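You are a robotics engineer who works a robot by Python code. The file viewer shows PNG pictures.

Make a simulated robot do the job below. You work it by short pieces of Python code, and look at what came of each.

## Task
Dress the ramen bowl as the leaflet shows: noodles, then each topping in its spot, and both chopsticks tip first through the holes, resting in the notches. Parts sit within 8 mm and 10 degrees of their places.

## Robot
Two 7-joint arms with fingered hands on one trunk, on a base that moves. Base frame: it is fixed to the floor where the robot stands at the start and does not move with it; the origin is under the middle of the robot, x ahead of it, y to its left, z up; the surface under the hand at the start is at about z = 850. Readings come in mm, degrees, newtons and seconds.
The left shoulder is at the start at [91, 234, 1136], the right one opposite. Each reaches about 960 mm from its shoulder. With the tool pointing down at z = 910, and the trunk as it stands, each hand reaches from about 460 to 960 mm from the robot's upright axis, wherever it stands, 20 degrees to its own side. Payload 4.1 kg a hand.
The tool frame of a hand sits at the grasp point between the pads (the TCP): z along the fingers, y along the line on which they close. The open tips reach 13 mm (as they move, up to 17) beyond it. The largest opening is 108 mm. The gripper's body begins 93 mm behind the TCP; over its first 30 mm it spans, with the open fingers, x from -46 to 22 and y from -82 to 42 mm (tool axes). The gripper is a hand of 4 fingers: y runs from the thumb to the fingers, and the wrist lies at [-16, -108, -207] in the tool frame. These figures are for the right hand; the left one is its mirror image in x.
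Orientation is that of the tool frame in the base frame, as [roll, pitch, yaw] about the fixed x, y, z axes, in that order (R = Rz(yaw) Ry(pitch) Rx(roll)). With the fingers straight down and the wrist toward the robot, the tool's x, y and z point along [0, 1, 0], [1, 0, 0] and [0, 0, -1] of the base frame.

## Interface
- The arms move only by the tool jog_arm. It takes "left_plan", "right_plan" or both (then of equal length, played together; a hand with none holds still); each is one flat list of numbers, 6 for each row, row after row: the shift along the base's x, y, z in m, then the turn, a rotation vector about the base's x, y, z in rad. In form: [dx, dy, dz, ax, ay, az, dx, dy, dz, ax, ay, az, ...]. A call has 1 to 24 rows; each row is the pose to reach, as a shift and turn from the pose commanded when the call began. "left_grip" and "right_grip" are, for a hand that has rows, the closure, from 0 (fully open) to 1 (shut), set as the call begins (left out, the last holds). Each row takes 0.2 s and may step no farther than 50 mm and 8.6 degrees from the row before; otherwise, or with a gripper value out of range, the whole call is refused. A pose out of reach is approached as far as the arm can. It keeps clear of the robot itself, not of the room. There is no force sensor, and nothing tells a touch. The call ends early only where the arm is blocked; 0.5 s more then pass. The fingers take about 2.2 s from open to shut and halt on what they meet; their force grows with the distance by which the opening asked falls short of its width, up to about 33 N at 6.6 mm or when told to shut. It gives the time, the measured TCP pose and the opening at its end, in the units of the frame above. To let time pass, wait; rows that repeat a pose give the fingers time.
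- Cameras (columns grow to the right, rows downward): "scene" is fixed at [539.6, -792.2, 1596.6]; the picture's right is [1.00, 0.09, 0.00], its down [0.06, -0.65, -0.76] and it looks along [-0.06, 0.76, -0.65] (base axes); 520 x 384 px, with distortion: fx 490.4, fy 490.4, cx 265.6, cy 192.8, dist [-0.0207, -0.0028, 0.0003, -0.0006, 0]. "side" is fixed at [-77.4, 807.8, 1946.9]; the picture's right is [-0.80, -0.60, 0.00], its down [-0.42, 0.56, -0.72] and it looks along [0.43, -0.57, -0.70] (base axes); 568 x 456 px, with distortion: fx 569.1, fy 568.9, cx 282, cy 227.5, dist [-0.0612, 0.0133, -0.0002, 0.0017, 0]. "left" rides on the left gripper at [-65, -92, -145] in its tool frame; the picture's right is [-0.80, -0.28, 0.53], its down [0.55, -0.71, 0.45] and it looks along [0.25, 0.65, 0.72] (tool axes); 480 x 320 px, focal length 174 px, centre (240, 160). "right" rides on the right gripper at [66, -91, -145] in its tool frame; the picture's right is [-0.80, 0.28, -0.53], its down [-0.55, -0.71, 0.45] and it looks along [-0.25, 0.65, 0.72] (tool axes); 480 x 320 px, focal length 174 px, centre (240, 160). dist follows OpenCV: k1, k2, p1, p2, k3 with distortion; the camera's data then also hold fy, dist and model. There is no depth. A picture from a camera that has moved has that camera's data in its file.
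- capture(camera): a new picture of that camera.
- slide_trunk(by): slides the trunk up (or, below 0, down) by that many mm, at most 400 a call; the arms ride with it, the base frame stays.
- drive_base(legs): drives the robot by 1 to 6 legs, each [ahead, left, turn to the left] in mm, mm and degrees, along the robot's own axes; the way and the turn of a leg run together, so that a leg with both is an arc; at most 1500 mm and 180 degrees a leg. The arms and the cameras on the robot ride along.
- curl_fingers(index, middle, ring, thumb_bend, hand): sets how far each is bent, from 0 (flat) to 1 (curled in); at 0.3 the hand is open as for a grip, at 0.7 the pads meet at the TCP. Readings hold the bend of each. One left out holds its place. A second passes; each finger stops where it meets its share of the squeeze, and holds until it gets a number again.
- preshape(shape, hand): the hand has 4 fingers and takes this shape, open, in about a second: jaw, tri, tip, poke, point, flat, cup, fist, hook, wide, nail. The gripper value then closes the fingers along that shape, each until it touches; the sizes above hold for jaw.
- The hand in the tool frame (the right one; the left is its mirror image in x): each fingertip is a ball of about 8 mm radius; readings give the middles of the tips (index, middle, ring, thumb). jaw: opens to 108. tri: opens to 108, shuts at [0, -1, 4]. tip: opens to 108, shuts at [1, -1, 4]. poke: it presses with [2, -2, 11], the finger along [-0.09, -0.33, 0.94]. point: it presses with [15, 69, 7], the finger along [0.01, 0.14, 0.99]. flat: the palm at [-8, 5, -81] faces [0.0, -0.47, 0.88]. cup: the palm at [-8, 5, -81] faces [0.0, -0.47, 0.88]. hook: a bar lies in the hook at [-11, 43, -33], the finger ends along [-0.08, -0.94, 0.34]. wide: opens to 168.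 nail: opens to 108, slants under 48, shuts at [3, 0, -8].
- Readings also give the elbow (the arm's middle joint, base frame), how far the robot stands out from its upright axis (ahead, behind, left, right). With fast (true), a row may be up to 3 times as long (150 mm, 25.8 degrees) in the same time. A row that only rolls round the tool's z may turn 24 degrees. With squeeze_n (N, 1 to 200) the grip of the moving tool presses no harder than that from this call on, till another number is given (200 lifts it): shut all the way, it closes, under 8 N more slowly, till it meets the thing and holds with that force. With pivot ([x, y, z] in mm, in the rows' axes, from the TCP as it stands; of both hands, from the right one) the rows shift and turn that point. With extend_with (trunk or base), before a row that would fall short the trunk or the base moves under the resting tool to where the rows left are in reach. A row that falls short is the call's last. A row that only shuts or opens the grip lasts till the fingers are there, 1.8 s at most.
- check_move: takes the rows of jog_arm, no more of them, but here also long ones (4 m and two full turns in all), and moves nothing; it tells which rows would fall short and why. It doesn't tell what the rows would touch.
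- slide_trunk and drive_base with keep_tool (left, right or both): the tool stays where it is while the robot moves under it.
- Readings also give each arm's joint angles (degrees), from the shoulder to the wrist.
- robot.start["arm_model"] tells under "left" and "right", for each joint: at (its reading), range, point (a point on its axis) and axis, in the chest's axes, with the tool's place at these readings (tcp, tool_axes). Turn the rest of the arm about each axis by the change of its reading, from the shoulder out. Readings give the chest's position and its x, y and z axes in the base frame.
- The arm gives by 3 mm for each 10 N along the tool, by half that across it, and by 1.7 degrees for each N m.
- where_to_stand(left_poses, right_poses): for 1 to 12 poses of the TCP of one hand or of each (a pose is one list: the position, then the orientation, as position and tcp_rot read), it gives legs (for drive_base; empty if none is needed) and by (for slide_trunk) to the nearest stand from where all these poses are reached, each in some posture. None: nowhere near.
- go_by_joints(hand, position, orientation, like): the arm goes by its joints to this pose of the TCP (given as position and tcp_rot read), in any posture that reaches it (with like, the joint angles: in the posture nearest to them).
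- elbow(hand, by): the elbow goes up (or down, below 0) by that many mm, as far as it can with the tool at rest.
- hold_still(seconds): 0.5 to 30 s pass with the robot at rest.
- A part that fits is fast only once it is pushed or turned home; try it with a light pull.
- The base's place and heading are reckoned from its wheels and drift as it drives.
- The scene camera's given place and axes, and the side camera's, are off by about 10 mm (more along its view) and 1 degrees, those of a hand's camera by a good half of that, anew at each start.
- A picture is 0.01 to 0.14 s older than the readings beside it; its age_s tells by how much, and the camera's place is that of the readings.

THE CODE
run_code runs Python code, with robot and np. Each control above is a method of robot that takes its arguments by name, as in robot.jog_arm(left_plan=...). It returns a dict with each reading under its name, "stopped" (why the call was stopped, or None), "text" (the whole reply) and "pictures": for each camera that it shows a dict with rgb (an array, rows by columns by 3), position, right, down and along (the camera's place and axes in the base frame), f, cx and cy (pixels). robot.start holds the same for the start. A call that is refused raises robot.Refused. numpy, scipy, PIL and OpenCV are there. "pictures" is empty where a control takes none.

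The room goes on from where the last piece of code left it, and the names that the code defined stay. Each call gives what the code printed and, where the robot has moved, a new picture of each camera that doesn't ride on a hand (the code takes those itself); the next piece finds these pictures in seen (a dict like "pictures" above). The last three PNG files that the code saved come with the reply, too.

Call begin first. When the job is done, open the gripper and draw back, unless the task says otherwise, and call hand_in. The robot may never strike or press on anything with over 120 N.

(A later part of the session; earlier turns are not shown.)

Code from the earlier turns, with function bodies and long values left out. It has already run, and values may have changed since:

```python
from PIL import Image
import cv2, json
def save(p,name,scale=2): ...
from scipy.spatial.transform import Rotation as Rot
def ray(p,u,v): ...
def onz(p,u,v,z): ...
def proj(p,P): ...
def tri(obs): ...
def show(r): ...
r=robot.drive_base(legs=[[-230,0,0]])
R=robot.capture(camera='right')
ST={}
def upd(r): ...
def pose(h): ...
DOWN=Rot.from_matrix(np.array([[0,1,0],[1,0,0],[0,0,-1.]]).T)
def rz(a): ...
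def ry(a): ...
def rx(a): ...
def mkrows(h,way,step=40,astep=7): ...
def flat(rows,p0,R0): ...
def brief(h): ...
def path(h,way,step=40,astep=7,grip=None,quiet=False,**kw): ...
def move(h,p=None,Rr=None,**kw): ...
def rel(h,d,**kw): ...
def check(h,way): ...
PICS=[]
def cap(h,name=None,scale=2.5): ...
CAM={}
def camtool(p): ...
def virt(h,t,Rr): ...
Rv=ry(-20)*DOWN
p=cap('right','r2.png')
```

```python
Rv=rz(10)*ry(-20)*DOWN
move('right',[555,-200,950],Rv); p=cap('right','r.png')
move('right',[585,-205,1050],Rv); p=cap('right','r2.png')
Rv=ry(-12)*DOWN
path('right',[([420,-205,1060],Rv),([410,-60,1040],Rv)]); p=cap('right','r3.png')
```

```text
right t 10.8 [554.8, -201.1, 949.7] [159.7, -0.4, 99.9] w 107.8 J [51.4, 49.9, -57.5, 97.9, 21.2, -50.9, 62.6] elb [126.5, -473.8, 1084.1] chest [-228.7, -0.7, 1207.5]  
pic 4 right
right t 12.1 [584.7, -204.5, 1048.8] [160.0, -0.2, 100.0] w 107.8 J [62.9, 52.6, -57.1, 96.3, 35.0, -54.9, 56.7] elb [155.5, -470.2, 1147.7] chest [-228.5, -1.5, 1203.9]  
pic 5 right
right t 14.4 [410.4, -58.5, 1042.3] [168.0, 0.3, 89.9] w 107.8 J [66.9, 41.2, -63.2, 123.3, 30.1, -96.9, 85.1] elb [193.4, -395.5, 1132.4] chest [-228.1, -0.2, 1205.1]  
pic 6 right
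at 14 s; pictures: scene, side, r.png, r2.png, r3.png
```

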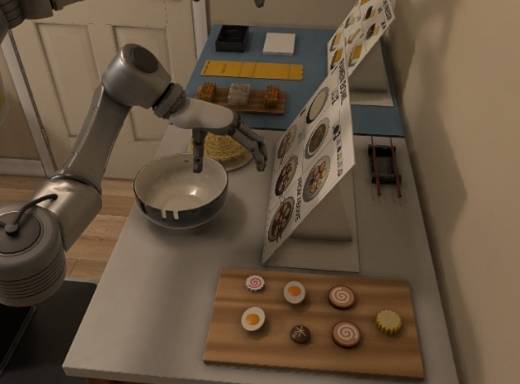

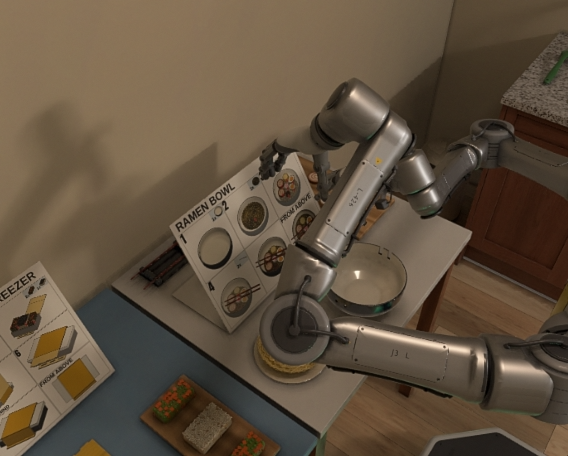

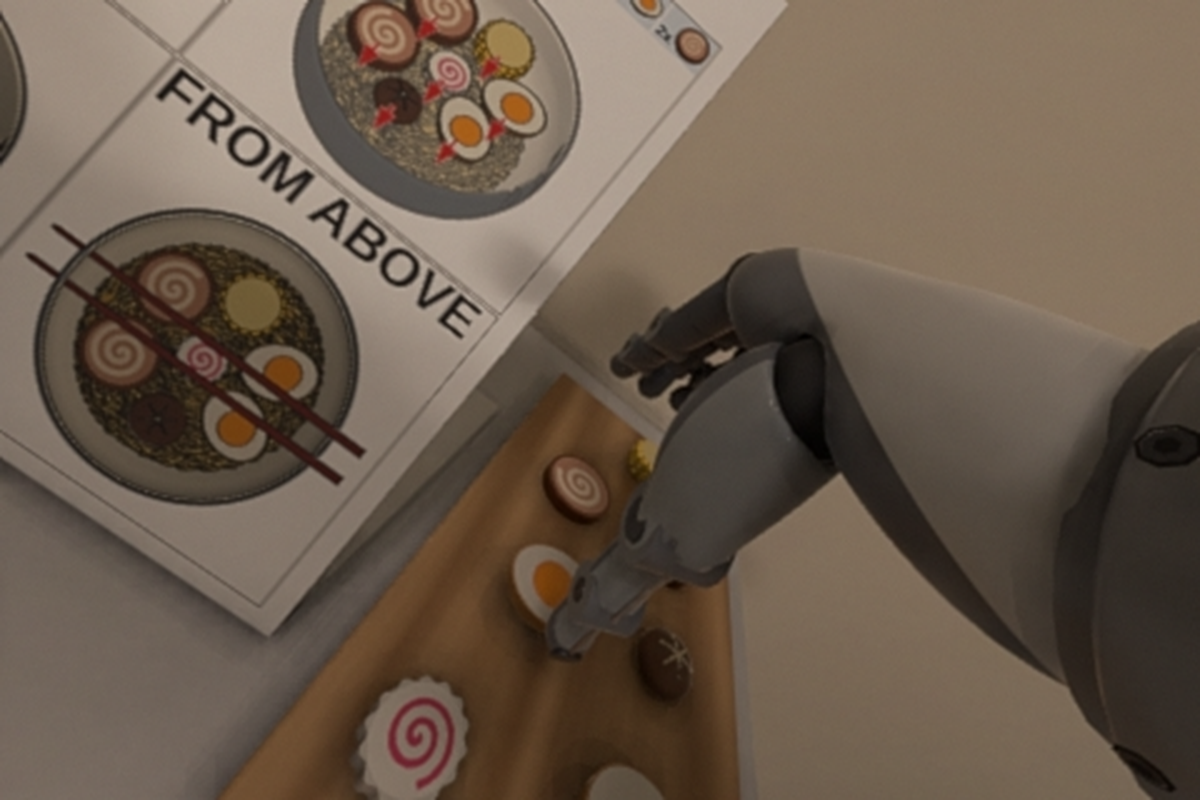

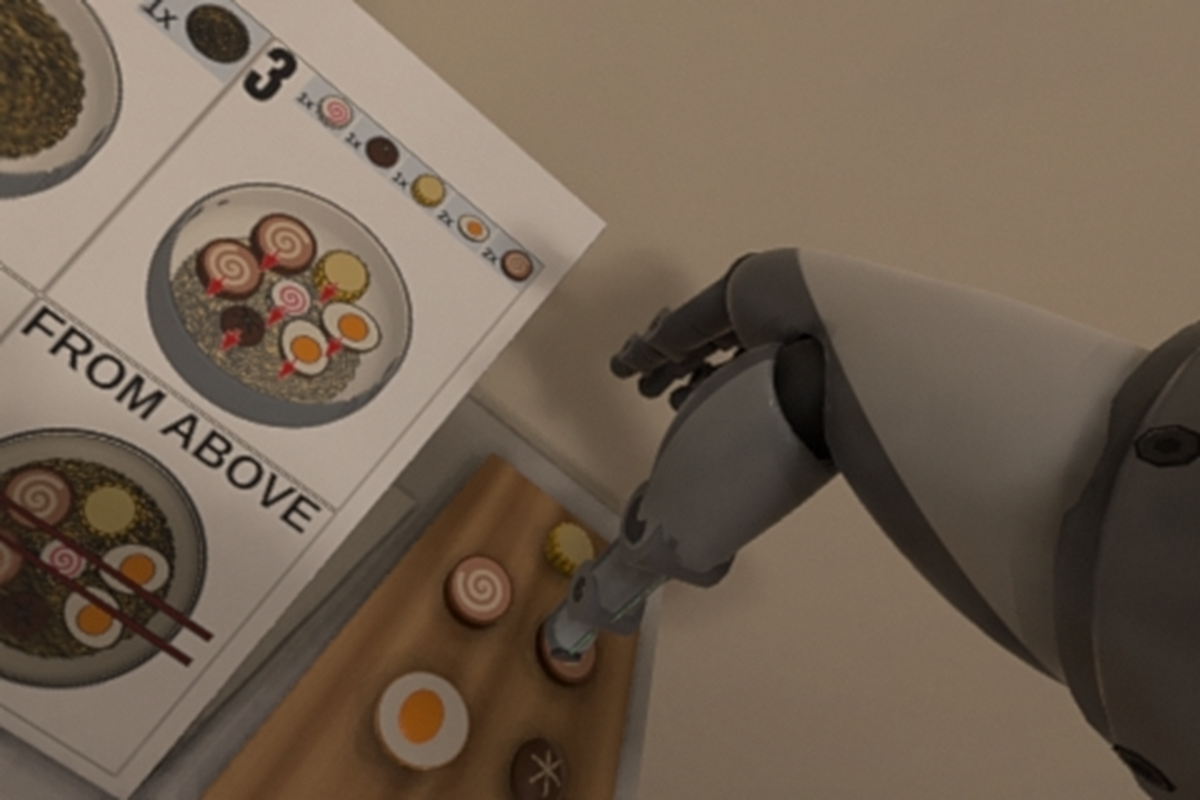

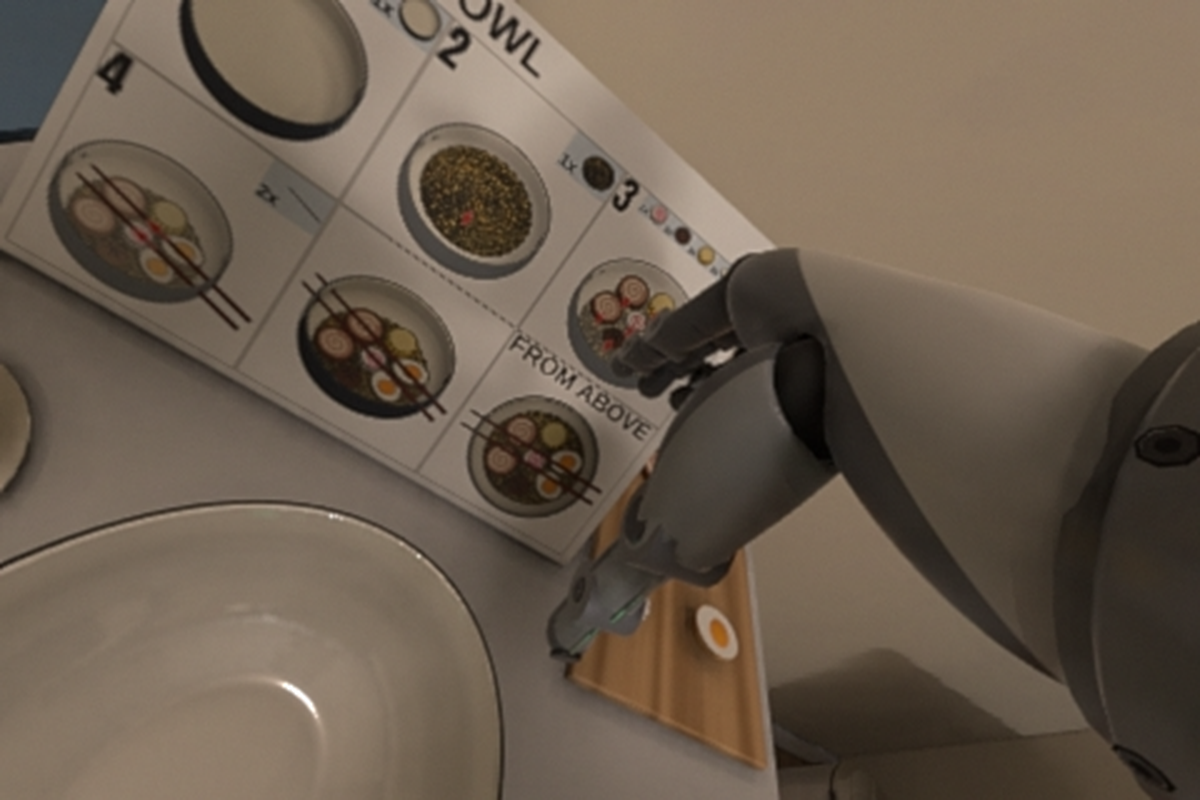

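```python
p=cap('left'); CAM['left']=camtool(p); print(CAM['left'])
move('left',[330,420,1200],DOWN); p=cap('left','l.png')
move('right',[410,40,1040],Rv); p=cap('right','r.png')
Rv=ry(20)*DOWN
path('right',[([330,0,1080],DOWN),([300,-30,1080],Rv)]); p=cap('right','r2.png')
```

```text
pic 7 left
(array([ -65.09 ,  -92.064, -143.153]), array([[-0.797,  0.55 ,  0.248],
       [-0.284, -0.705,  0.65 ],
       [ 0.532,  0.447,  0.719]]))
left t 17.1 [327.8, 421.3, 1200.4] [-179.9, 0.0, 90.1] w 107.4 J [52.7, 96.9, -27.9, 123.5, 85.3, -76.4, 46.7] elb [-64.4, 600.4, 1298.2] chest [-230.0, 1.4, 1207.9]  
pic 8 left
right t 18.9 [410.4, 39.1, 1041.7] [168.0, 0.3, 90.0] w 107.8 J [72.5, 28.1, -66.7, 114.1, 29.2, -100.5, 88.7] elb [223.7, -305.8, 1139.4] chest [-230.3, 2.0, 1208.2]  
pic 9 right
right t 20.5 [298.7, -29.3, 1078.4] [-159.8, -0.4, 89.9] w 107.8 J [84.4, 44.5, -62.2, 123.8, 81.1, -98.0, 94.7] elb [209.1, -384.5, 1252.7] chest [-230.3, 1.0, 1205.9]  
pic 10 right
at 20 s; pictures: scene, side, l.png, r.png, r2.png
```

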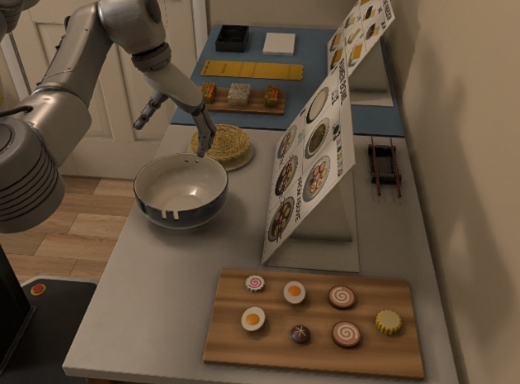

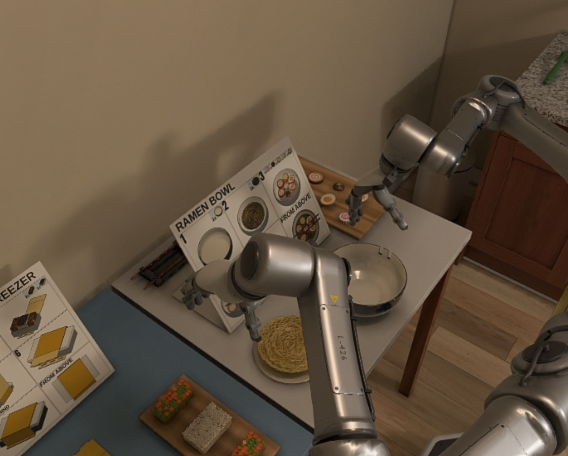

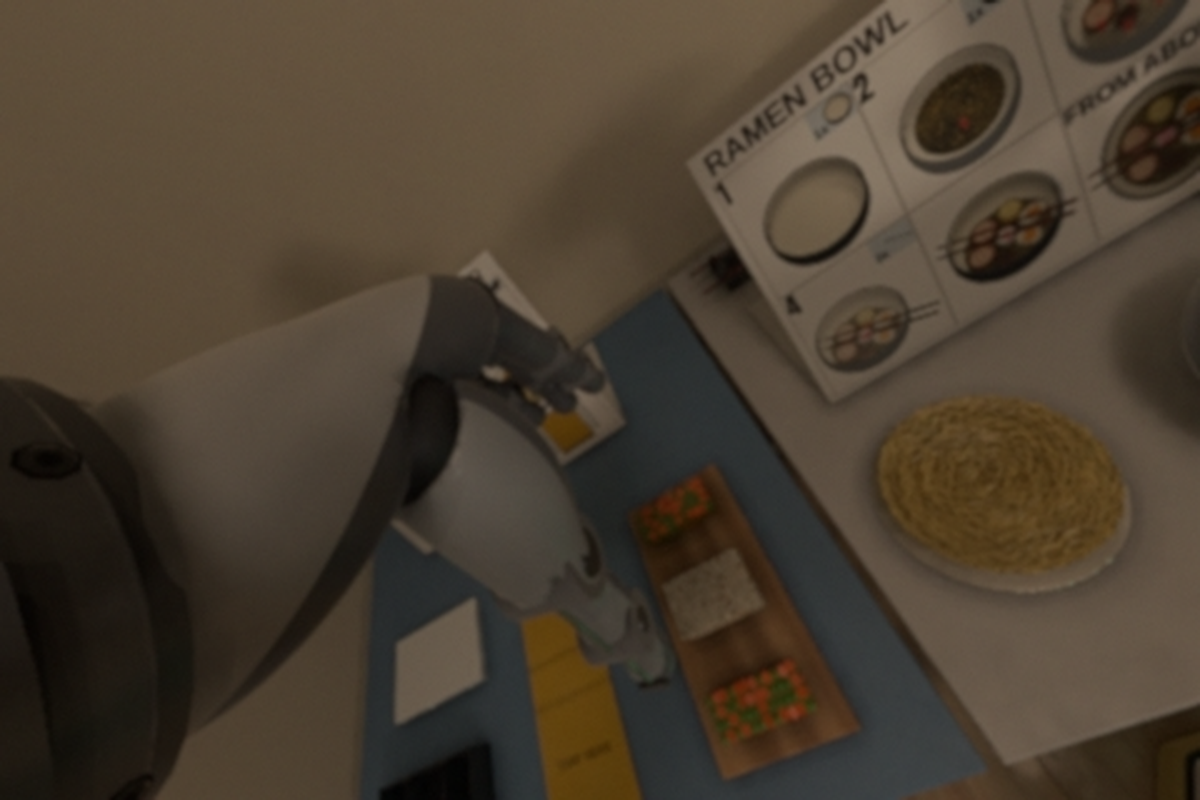

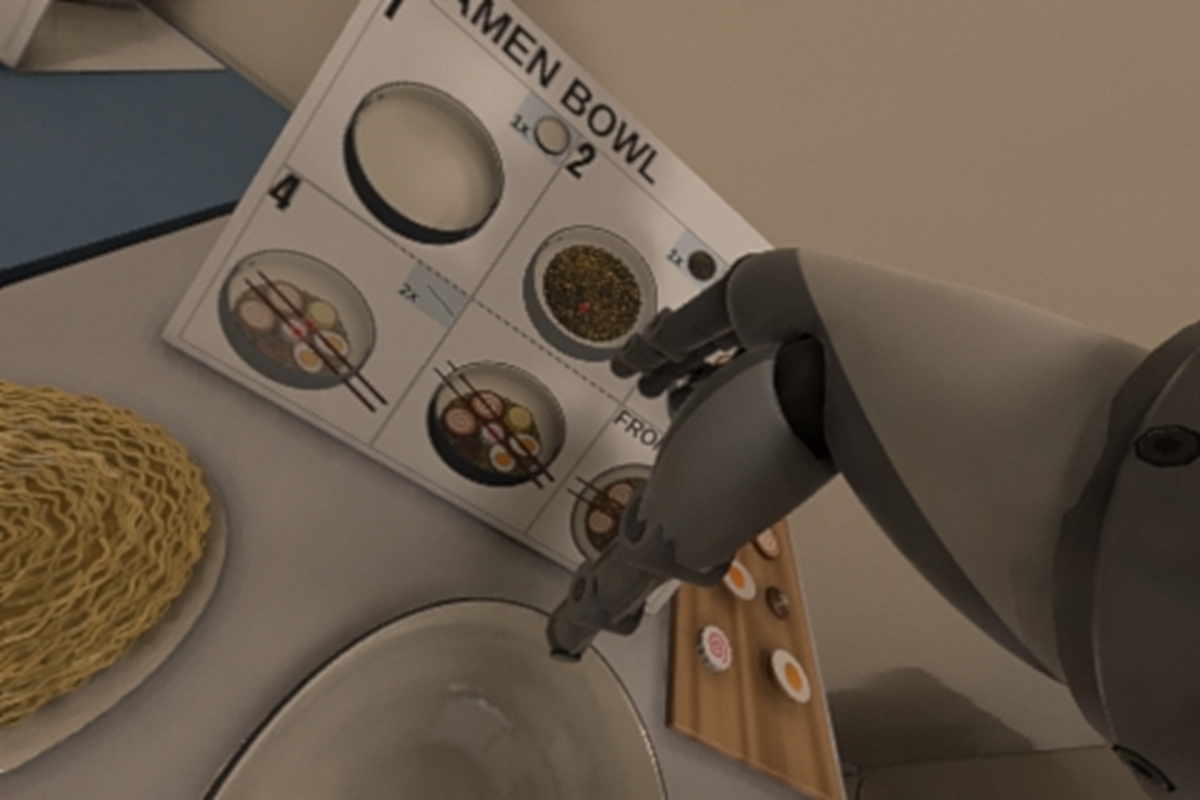

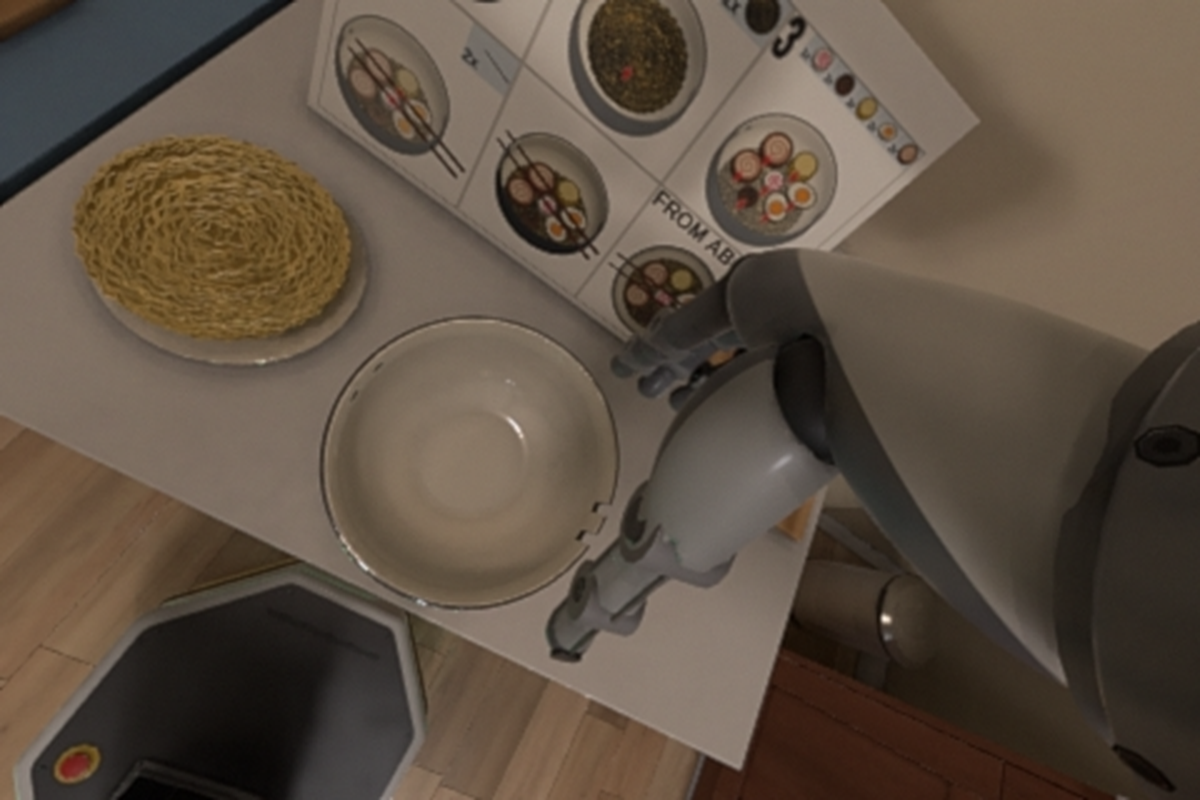

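```python
def go(h,way,**kw):
    t=check(h,way)
    if not t.startswith('every row'): print(t); raise Exception('unreach')
    return path(h,way,**kw)
go('right',[([300,-120,1040],rz(25)*ry(15)*DOWN)]); p=cap('right','r.png')
go('right',[([420,-220,1080],rz(50)*ry(10)*DOWN)]); p=cap('right','r2.png')
go('right',[([450,-300,1060],rz(10)*ry(15)*DOWN),([560,-330,1000],rz(-5)*ry(15)*DOWN)]); p=cap('right','r3.png')
```

```text
right t 21.9 [300.7, -120.7, 1041.1] [-165.4, 0.4, 114.9] w 107.8 J [74.2, 59.9, -61.9, 132.7, 73.4, -83.3, 63.6] elb [150.1, -484.3, 1227.3] chest [-230.2, 1.2, 1205.9]  
pic 11 right
right t 23.5 [419.9, -222.1, 1079.5] [-169.8, -0.3, 140.1] w 107.8 J [73.0, 64.8, -54.6, 106.4, 91.9, -73.7, 7.3] elb [125.6, -507.2, 1238.7] chest [-230.3, 0.5, 1205.9]  
pic 12 right
right t 26.0 [561.9, -328.9, 999.5] [-164.6, 0.1, 85.0] w 107.8 J [74.2, 52.2, -64.1, 71.7, 72.8, -74.9, 40.2] elb [179.1, -444.7, 1208.2] chest [-228.2, -0.5, 1206.8]  
pic 13 right
at 26 s; pictures: scene, side, r.png, r2.png, r3.png
```

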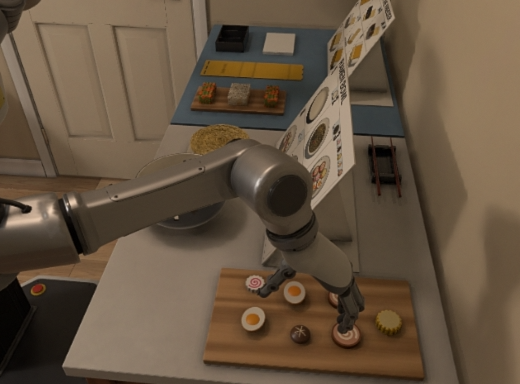

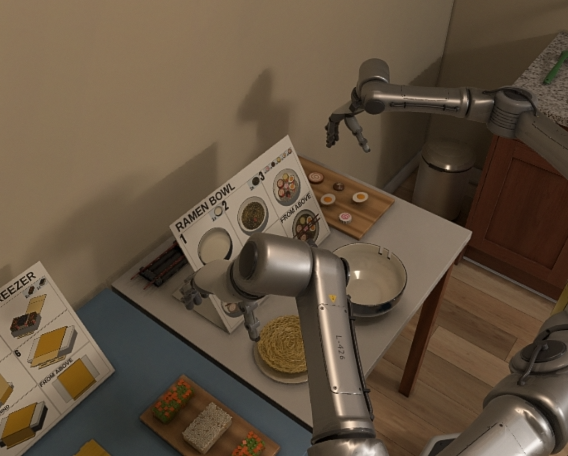

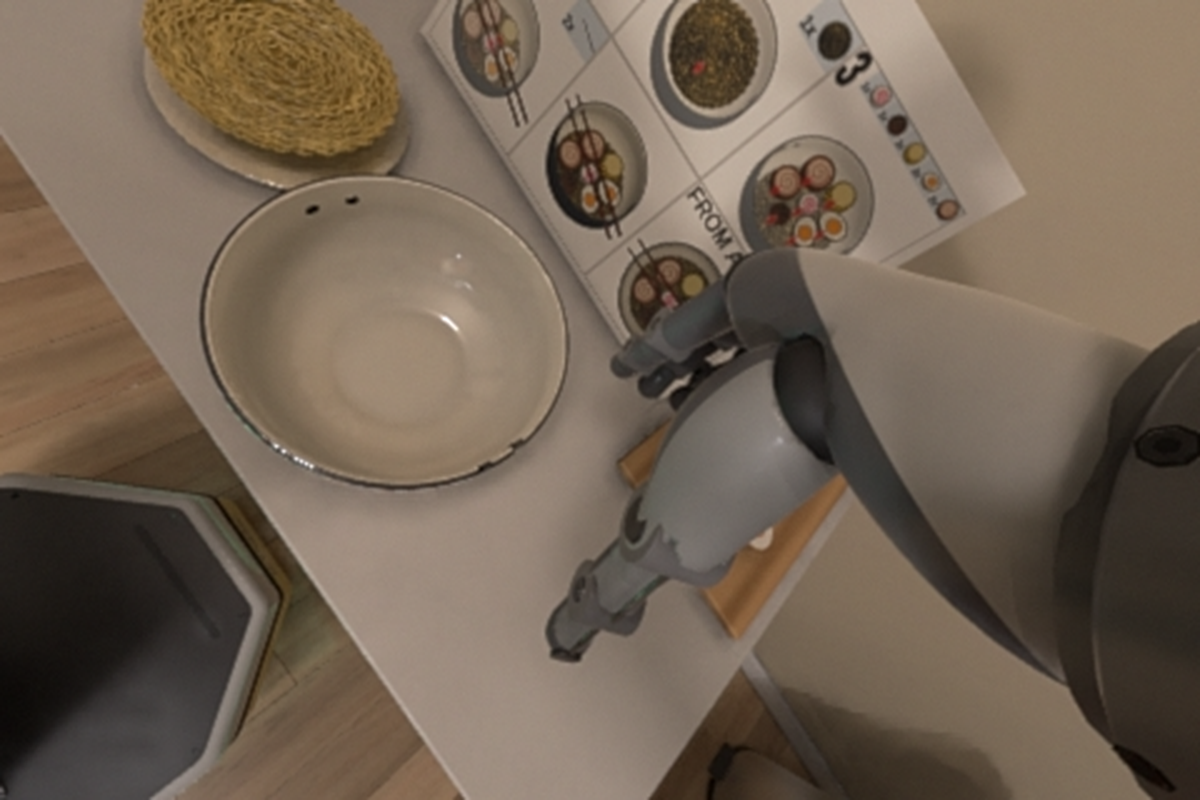

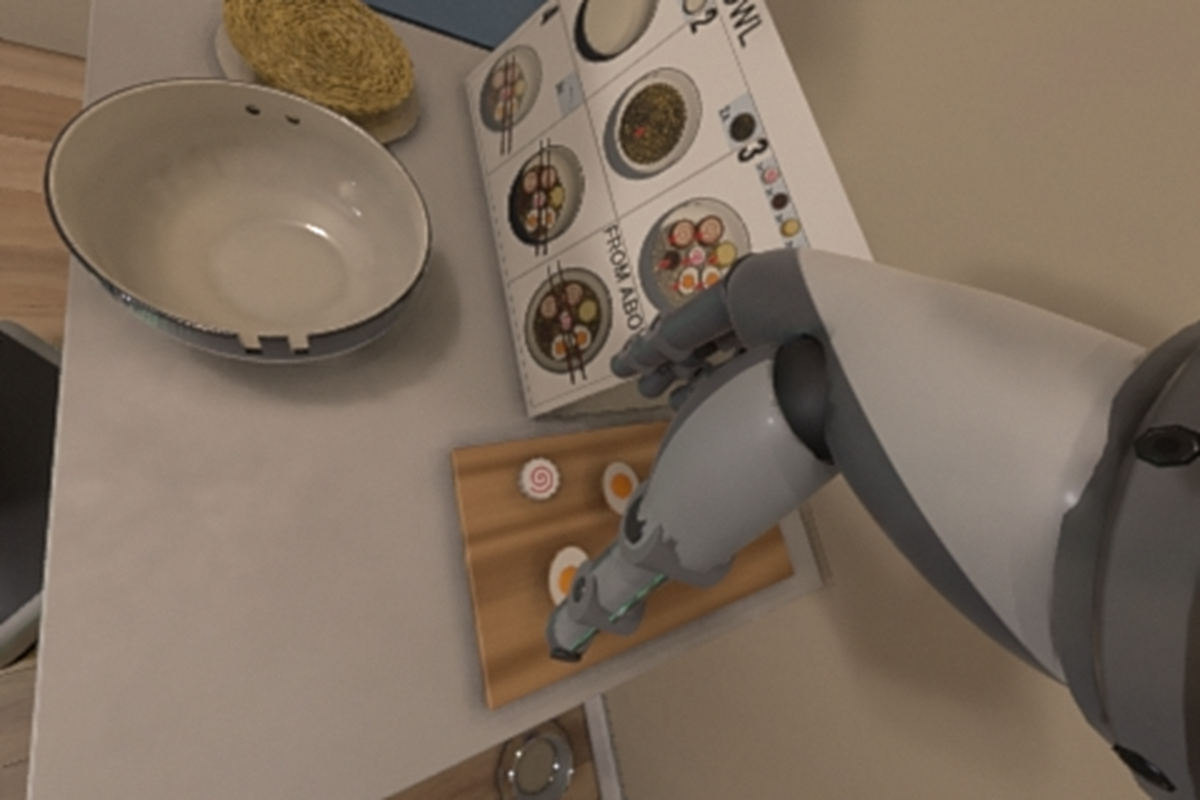

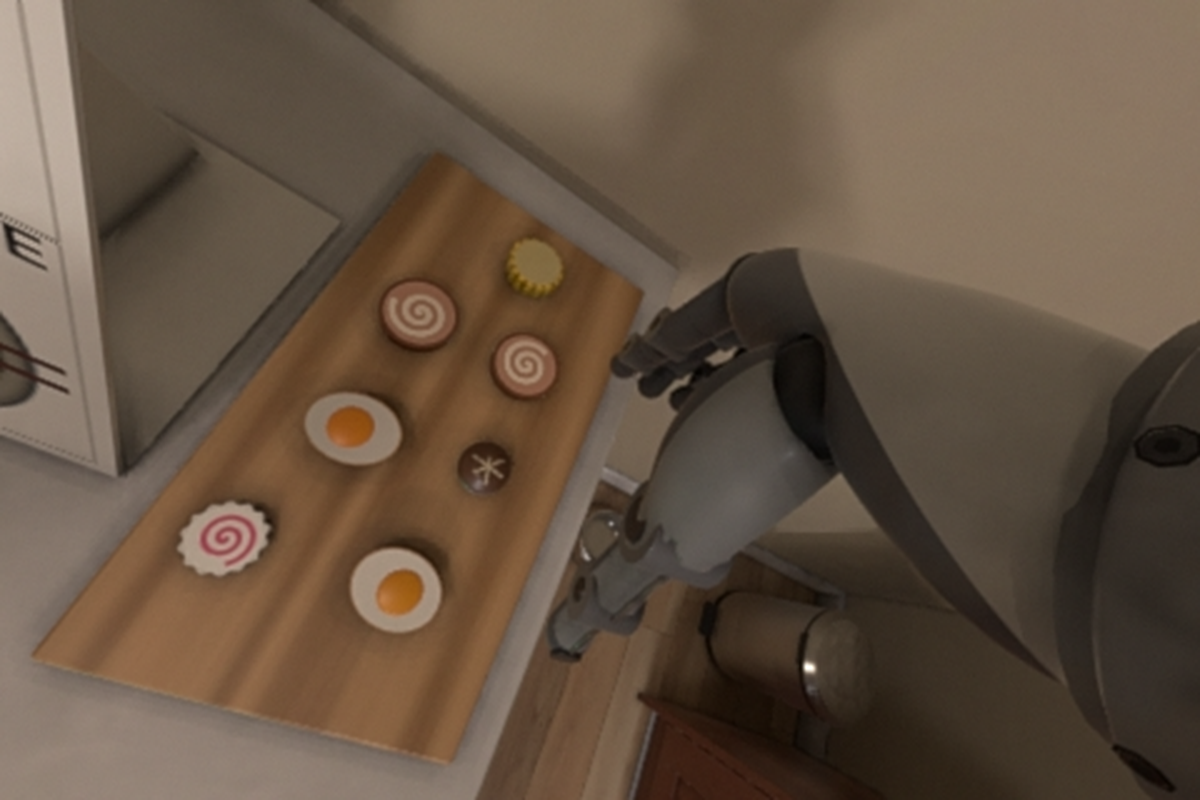

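```python
from scipy.optimize import least_squares
for p in PICS:
    if p['cam']=='right': print(p['id'],camtool(p)[0],p['age_s'])
PR=R['pictures']['right']; PR['cam']='right'; PR['id']=len(PICS); PICS.append(PR); print(PR['id'])
OBS={14:dict(BR=(319,398),TR=(444,175),nar=(364,425),NL=(291,461),NR=(449,543),FL=(456,282),FR=(556,349),y1=(416,389),y2=(436,456),c1=(446,348),c2=(494,376),corn=(500,331)),
0:dict(BR=(513,422),TR=(707,168),BL=(69,143),nar=(564,455),NL=(500,496),y1=(605,410),A=(71,376),B=(20,407),X23=(459,219),X12=(311,110)),
1:dict(BR=(345,507),TR=(683,19),X23=(206,100),nar=(449,560),NL=(286,677),FL=(539,303),y1=(531,472),c1=(550,400),c2=(622,443)),
2:dict(BR=(319,562),X23=(122,40),nar=(445,628),FL=(546,306),y1=(545,507),y2=(620,686),c1=(562,416)),
3:dict(BR=(238,672),FL=(517,344),y1=(534,571),c1=(547,463),nar=(413,747),corn=(619,429)),
4:dict(BR=(270,637),X23=(177,57),TR=(787,3),FL=(564,373),c1=(578,484),nar=(416,738)),
5:dict(TR=(606,224),X23=(39,294),FL=(495,453),c1=(478,588),y1=(422,714)),
6:dict(BR=(562,566),X23=(516,327),X12=(340,199),NL=(567,675),NR=(767,768),y2=(718,634)),
9:dict(BL=(161,337),X12=(473,298),NL=(668,724),nar=(716,648),y2=(791,678)),
10:dict(BL=(307,103),TR=(980,121),X12=(524,63),X23=(661,183),A=(379,367),B=(355,395),NR=(800,541)),
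11:dict(BL=(420,33),TR=(1026,194),X12=(613,39),X23=(699,180),A=(352,200),B=(312,210),NL=(618,464),NR=(735,638)),
12:dict(BL=(464,81),BR=(530,417),X12=(585,99),X23=(617,220),A=(293,120),B=(253,110),NL=(452,450),NR=(490,708),FR=(794,574),nar=(539,479),y1=(622,486)),
13:dict(BR=(118,476),NL=(33,656),NR=(452,762),FL=(439,152),FR=(644,291),nar=(225,538),y1=(350,426),y2=(399,592),c1=(419,313),c2=(525,364),corn=(536,263))}
def corr(p,x,e=None,fs=1.0):
    M=np.stack([p['right'],p['down'],p['along']],1)
    U,_,Vt=np.linalg.svd(M); M=U@Vt
    pos=p['position']+M@x[:3]; M2=M@Rot.from_rotvec(np.radians(x[3:6])).as_matrix()
    if e is not None:
        pos=pos+e[:3]; M2=Rot.from_rotvec(np.radians(e[3:])).as_matrix()@M2
    q=dict(p); q.update(position=pos,right=M2[:,0],down=M2[:,1],along=M2[:,2],f=p['f']*fs); return q
def BA(OBS,fitf=False):
    ids=list(OBS); names=sorted({n for i in ids for n in OBS[i]})
    X0=np.array([tri([(PICS[i],OBS[i][n][0]/2.5,OBS[i][n][1]/2.5) for i in ids if n in OBS[i]])[0] for n in names])
    def res(v):
        x=v[:6]; fs=1+v[6]/100; E=v[7:7+6*len(ids)].reshape(-1,6); X=v[7+6*len(ids):].reshape(-1,3); out=[x[:3]/6,x[3:]/0.7,[v[6]/(1 if fitf else 0.001)]]
        for k,i in enumerate(ids):
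            q=corr(PICS[i],x,E[k],fs); ns=list(OBS[i])
            out.append(((proj(q,X[[names.index(n) for n in ns]])-np.array([OBS[i][n] for n in ns])/2.5)/0.45).ravel())
            out+= [E[k,:3]/0.8,E[k,3:]/0.15]
        return np.concatenate(out)
    s=least_squares(res,np.r_[np.zeros(7+6*len(ids)),X0.ravel()],loss='soft_l1')
    v=s.x; C=np.linalg.inv(s.jac.T@s.jac)
    print('mount',v[:7],'sd',np.sqrt(np.diag(C))[:7],'rms',np.sqrt(np.mean(s.fun**2)))
    return v[:6],dict(zip(ids,v[7:7+6*len(ids)].reshape(-1,6))),dict(zip(names,v[7+6*len(ids):].reshape(-1,3)))
BA(OBS,True)
xR,E,LM=BA(OBS)
for k in E: print(k,E[k])
for k in LM: print(k,LM[k].round(1))
```

```text
0 [  64.908  -90.982 -144.632] 0.127
1 [  64.076  -90.352 -144.965] 0.1
2 [  65.592  -90.475 -144.367] 0.103
3 [  65.9    -91.706 -142.814] 0.124
4 [  65.043  -91.398 -144.535] 0.127
5 [  64.71   -90.825 -143.918] 0.115
6 [  64.666  -91.106 -141.883] 0.125
9 [  65.26   -90.572 -144.328] 0.11
10 [  63.808  -89.978 -144.902] 0.116
11 [  64.233  -90.11  -144.401] 0.106
12 [  65.725  -90.655 -143.675] 0.129
13 [  65.234  -92.694 -145.212] 0.106
14
mount [-2.923  6.86  -0.44  -0.391 -0.058 -0.506 -0.334] sd [1.517 1.569 1.631 0.166 0.148 0.189 0.428] rms 0.6944800087786774
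mount [-3.2    7.099 -1.03  -0.38  -0.06  -0.511 -0.   ] sd [1.48  1.54  1.454 0.167 0.149 0.191 0.001] rms 0.6973438299497242
14 [-0.804  0.181  0.339  0.009  0.096  0.005]
0 [ 0.376  0.458 -0.666  0.002 -0.016  0.009]
1 [ 0.425  0.203 -0.165  0.065  0.05  -0.01 ]
2 [-0.176  0.196  0.3    0.087  0.01   0.011]
3 [-0.208 -0.559  0.425 -0.061 -0.017 -0.051]
4 [ 0.119  0.328 -0.35   0.08   0.022 -0.336]
5 [ 0.081 -0.043  0.325 -0.013 -0.043 -0.036]
6 [ 0.232 -0.315 -0.506 -0.101  0.001  0.097]
9 [-0.462 -0.278  0.206 -0.112  0.097  0.145]
10 [-0.014  0.141 -0.321  0.087  0.018 -0.057]
11 [-0.138 -0.437  0.283 -0.051 -0.057  0.051]
12 [ 0.16  -0.134  1.222  0.08  -0.061  0.04 ]
13 [ 0.203  0.171 -1.329  0.03  -0.041 -0.05 ]
A [311.7  91.5 921.5]
B [287.7  92.  921.6]
BL [482.  280.2 850.7]
BR [ 481.5 -140.1  852.7]
FL [ 762.  -162.4  862.2]
FR [ 765.  -358.   861.8]
NL [ 404.8 -163.   856.8]
NR [ 406.6 -360.1  859.3]
TR [ 629.3 -139.7 1113.8]
X12 [547.7 134.7 975. ]
X23 [549.3   2.7 973.2]
c1 [ 633.9 -215.5  870.3]
c2 [ 641.  -293.1  869.6]
corn [ 714.  -264.9  877.4]
nar [ 473.9 -200.3  870. ]
y1 [ 548.1 -221.4  881.4]
y2 [ 479.6 -288.4  881.8]
at 26 s; pictures: none, as the robot has not moved
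```

```python
XC={'right':xR}
def C(p,useE=True):
    if isinstance(p,int): p=PICS[p]
    return corr(p,XC[p['cam']],E.get(p.get('id')) if useE else None) if p['cam'] in XC else p
def warp(p,O,ax,ay,w,h,s):
    # plane image: pixel (i,j) -> O+ax*(i+.5)*s+ay*(j+.5)*s
    jj,ii=np.mgrid[0:h,0:w]; P=np.array(O)+((ii.ravel()+.5)*s)[:,None]*np.array(ax)+((jj.ravel()+.5)*s)[:,None]*np.array(ay)
    uv=proj(p,P).reshape(h,w,2).astype(np.float32)-0.5
    dep=((P-p['position'])@p['along']).reshape(h,w); uv[dep<10]=-100
    return cv2.remap(np.ascontiguousarray(p['rgb']).astype(np.uint8),uv[...,0],uv[...,1],cv2.INTER_CUBIC),uv
HM=np.zeros((320,480),np.uint8)
cv2.fillPoly(HM,[(np.array([(595,365),(660,295),(745,240),(810,235),(1200,310),(1200,800),(1080,800),(820,500),(735,595),(660,650),(560,675),(535,630),(600,530),(640,420)])/2.5).astype(np.int32)],1)
def lfplane(LM):
    ax=LM['BR']-LM['BL']; ax/=np.linalg.norm(ax); ay=LM['BR']-LM['TR']; ay-=ax*(ay@ax); ay/=np.linalg.norm(ay)
    return LM['BR']-ax*420-ay*300,ax,ay
O,ax,ay=lfplane(LM); print(O,ax,ay)
s=0.5
W={}
for i in [14,0,1,2,3,4,5,6,9,10,11,12]:
    im,uv=warp(C(i),O,ax,ay,840,600,s)
    ok=(uv[...,0]>2)&(uv[...,0]<477)&(uv[...,1]>2)&(uv[...,1]<317)&(cv2.remap(HM,uv[...,0],uv[...,1],cv2.INTER_NEAREST)==0)
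    J=np.stack([np.gradient(uv[...,0],axis=1),np.gradient(uv[...,0],axis=0),np.gradient(uv[...,1],axis=1),np.gradient(uv[...,1],axis=0)],-1)
    det=np.abs(J[...,0]*J[...,3]-J[...,1]*J[...,2])
    W[i]=(im,ok,det)
mos=Image.new('RGB',(1680,1200))
for k,i in enumerate([0,6,9,10]): mos.paste(Image.fromarray(W[i][0]),(840*(k%2),600*(k//2)))
mos.save('m.png')
q=virt('right',[0,0,0],Rot.identity()); 
CAM['right']=(np.array([66,-91,-145.]),CAM['right'][1])
q=virt('right',[0,0,0],Rot.identity())
print(proj(q,ST['right_fingertips'])*2.5, proj(corr(q,xR),ST['right_fingertips'])*2.5)
r=upd(robot.hold_still(seconds=1)); p=cap('right'); print(camtool(p))
```

```text
[ 629.765  280.962 1111.819] [-0.001 -1.     0.005] [-0.493 -0.003 -0.87 ]
[[618.372 381.176]
 [647.996 401.25 ]
 [677.611 416.244]
 [567.766 658.776]] [[625.353 364.628]
 [654.536 385.164]
 [683.847 400.418]
 [576.118 631.542]]
pic 15 right
(array([  67.851,  -91.125, -144.327]), array([[-0.798, -0.549, -0.251],
       [ 0.282, -0.706,  0.65 ],
       [-0.534,  0.448,  0.718]]))
at 27 s; pictures: scene, side, m.png
```

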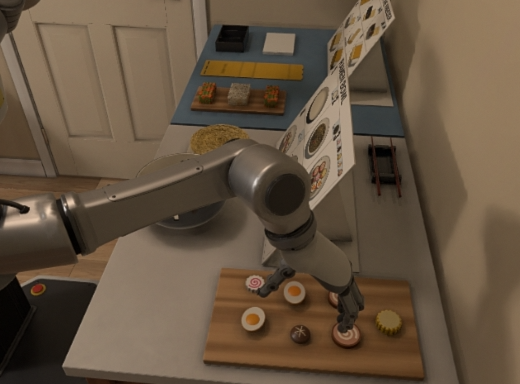

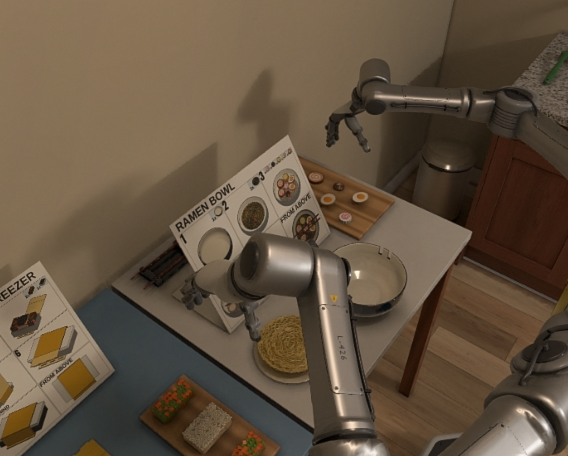

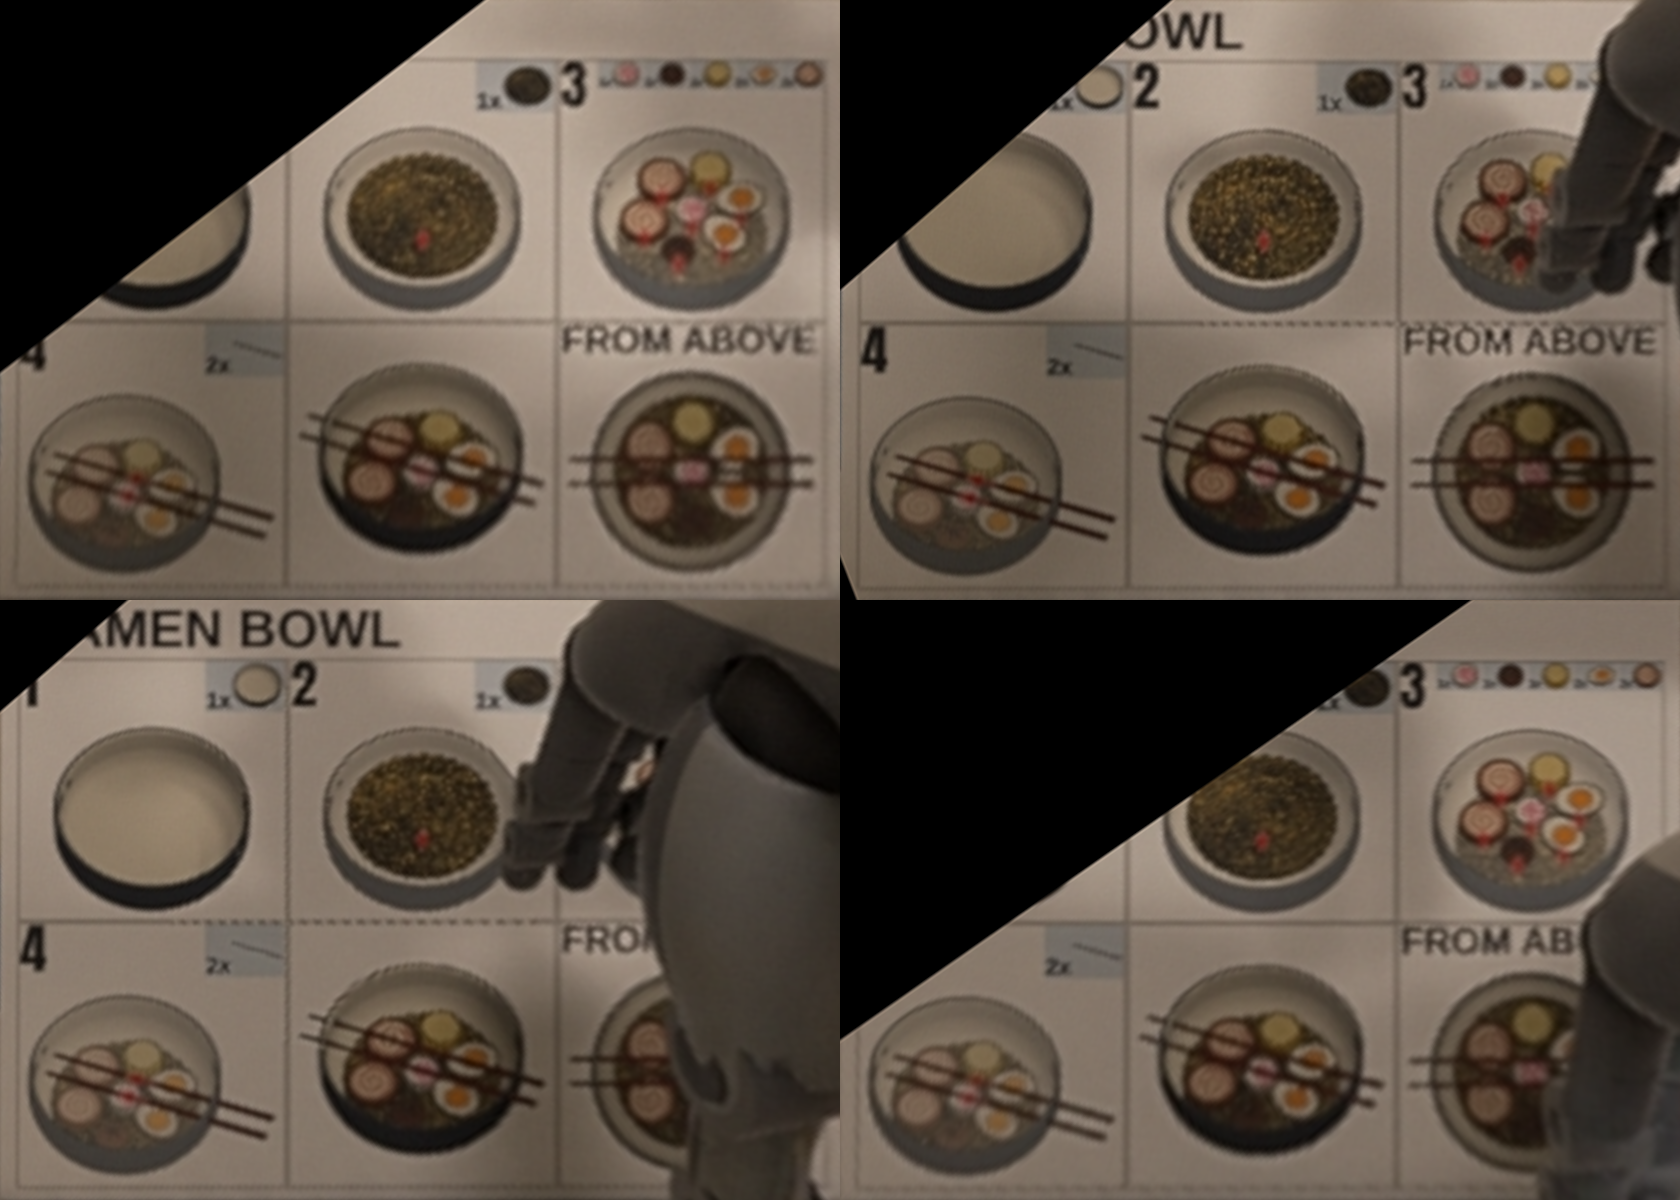

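```python
def stack(ids,O2,w,h,s,ref):
    ims={}
    for i in ids:
        im,uv=warp(C(i),O2,ax,ay,w,h,s)
        ok=(uv[...,0]>2)&(uv[...,0]<477)&(uv[...,1]>2)&(uv[...,1]<317)&(cv2.remap(HM,uv[...,0],uv[...,1],cv2.INTER_NEAREST)==0)
        J=np.stack([np.gradient(uv[...,0],axis=1),np.gradient(uv[...,0],axis=0),np.gradient(uv[...,1],axis=1),np.gradient(uv[...,1],axis=0)],-1)
        ims[i]=(im.astype(np.float32),ok,np.median(np.abs(J[...,0]*J[...,3]-J[...,1]*J[...,2])[ok]))
    g=lambda im: (lambda a:a/(cv2.GaussianBlur(a,(0,0),40)+5))(im.mean(2)).astype(np.float32)
    acc=0;ws=0
    for i in ids:
        im,ok,d=ims[i]; Wm=np.eye(2,3,dtype=np.float32)
        if i!=ref:
            cc,Wm=cv2.findTransformECC(g(ims[ref][0]),g(im),Wm,cv2.MOTION_AFFINE,(3,100,1e-6),cv2.erode(ok.astype(np.uint8),np.ones((31,31))),5); print(i,cc,Wm.ravel())
        im=cv2.warpAffine(im,Wm,(w,h),flags=cv2.INTER_CUBIC|cv2.WARP_INVERSE_MAP); ok=cv2.warpAffine(ok.astype(np.float32),Wm,(w,h),flags=cv2.WARP_INVERSE_MAP)>.99
        wt=ok*d**2; acc=acc+im*wt[...,None]; ws=ws+wt
    return acc/(ws[...,None]+1e-12)
O2=O+ax*275+ay*165
top=stack([4,2,3,1,5],O2,1120,1040,0.125,4)
Image.fromarray(np.clip((top/255)**0.75*330,0,255).astype(np.uint8)).save('top.png')
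p3=stack([5,1,4,2,10],O+ax*275+ay*25,1120,1080,0.125,5)
Image.fromarray(np.clip((p3/255)**0.85*330,0,255).astype(np.uint8)).save('p3.png')
```

```text
2 0.8601152729889405 [ 0.997  0.005  3.55  -0.003  0.996  6.305]
3 0.9855698778327912 [ 0.991  0.006  6.079 -0.004  0.992 11.305]
1 0.7291269864825065 [ 0.994  0.004  7.298 -0.002  0.993  8.194]
5 0.9875037483654961 [ 0.994  0.002  6.626 -0.003  1.     6.576]
1 0.9772295360706128 [ 1.001  0.002 -2.64   0.     0.999  2.75 ]
4 0.9756905860741731 [ 1.004 -0.002 -3.235  0.003  0.999 -5.474]
2 0.9670579339761711 [ 1.003  0.002 -5.885 -0.001  1.     0.341]
10 0.9246647205326913 [ 0.998  0.008 -2.851 -0.001  1.     3.259]
at 27 s; pictures: top.png, p3.png
```

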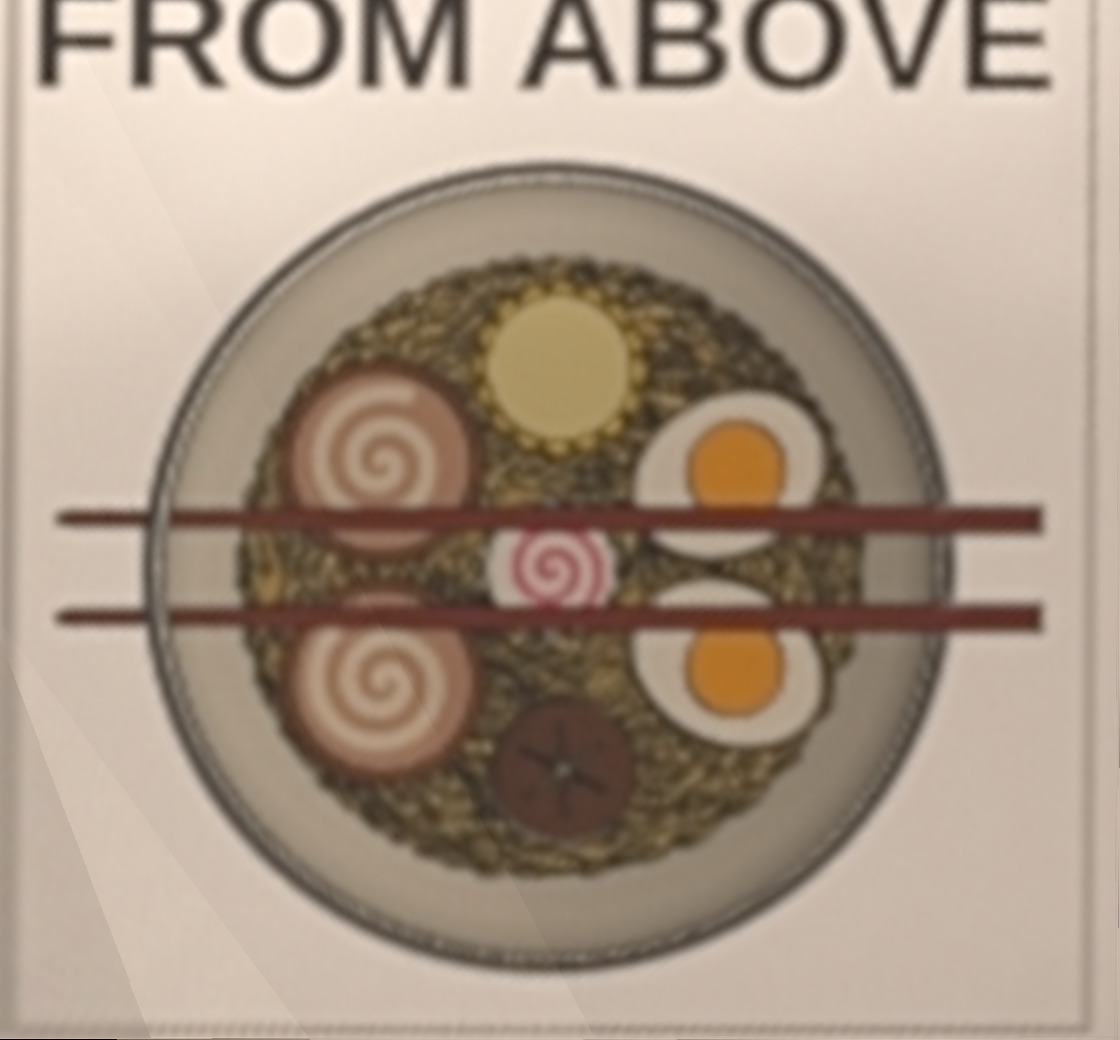

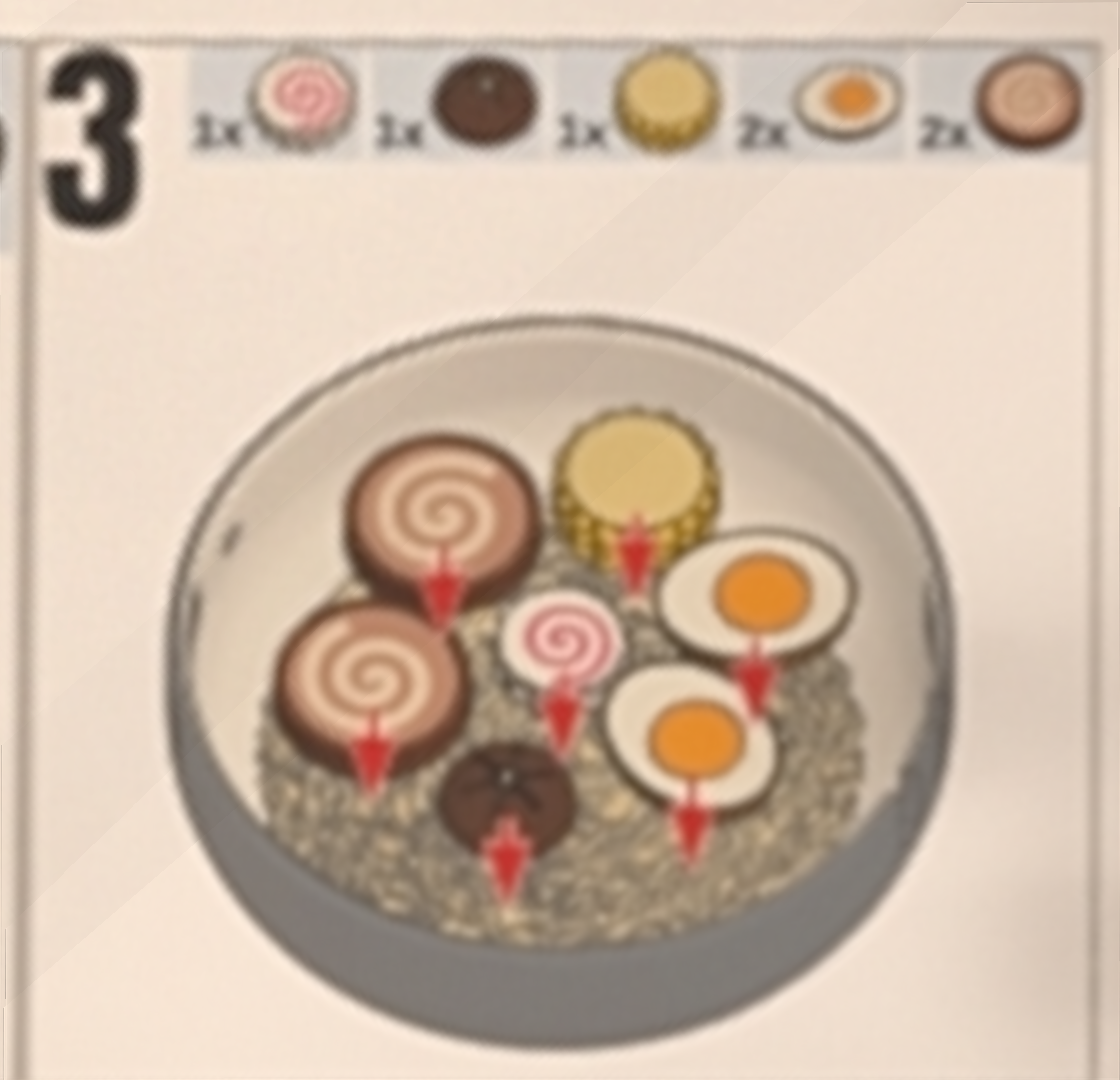

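```python
import time
def topview(p,cx,cy,z,half,s):
    n=int(2*half/s); im,_=warp(p,[cx+half,cy+half,z],[0,-1,0],[-1,0,0],n,n,s); return im
def circ(c,r,z,n=90):
    a=np.linspace(0,2*np.pi,n,endpoint=False); return np.stack([c[0]+r*np.cos(a),c[1]+r*np.sin(a),np.full(n,z)],1)
# rim points (outer edge), display coordinates
RIM={11:[(201,320),(380,174),(569,340),(400,489),(250,199),(500,216),(540,425),(260,440)],
10:[(321,465),(470,316),(620,465),(460,609),(360,361),(580,361),(360,563)],
12:[(44,185),(190,77),(432,235),(100,100),(380,141)],
0:[(190,323),(410,470),(120,689),(340,360),(300,637)]}
def rimres(v):
    out=[]
    for i in RIM:
        for u,w in RIM[i]:
            P=onz(C(i),u/2.5,w/2.5,v[3]); out.append(np.hypot(P[0]-v[0],P[1]-v[1])-v[2])
    return np.array(out)
s=least_squares(rimres,[300,-5,100,930],loss='soft_l1'); print(s.x,s.fun.round(1))
mos=Image.new('RGB',(1600,1600))
for k,i in enumerate([0,10,11,12]): mos.paste(Image.fromarray(topview(C(i),300,0,s.x[3],120,0.3)),(800*(k%2),800*(k//2)))
mos.save('m.png')
```

```text
[297.827  -1.119  98.364 940.119] [-0.9 -0.   0.4 -0.1  4.9  1.9 -1.3  0.6 -0.6 -0.4  0.8 -0.1  1.7 -0.6
 -0.9 -0.2  0.1  0.2 -0.8  0.6 -1.  -0.3  0.7 -1.8  1.3]
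at 27 s; pictures: m.png
```

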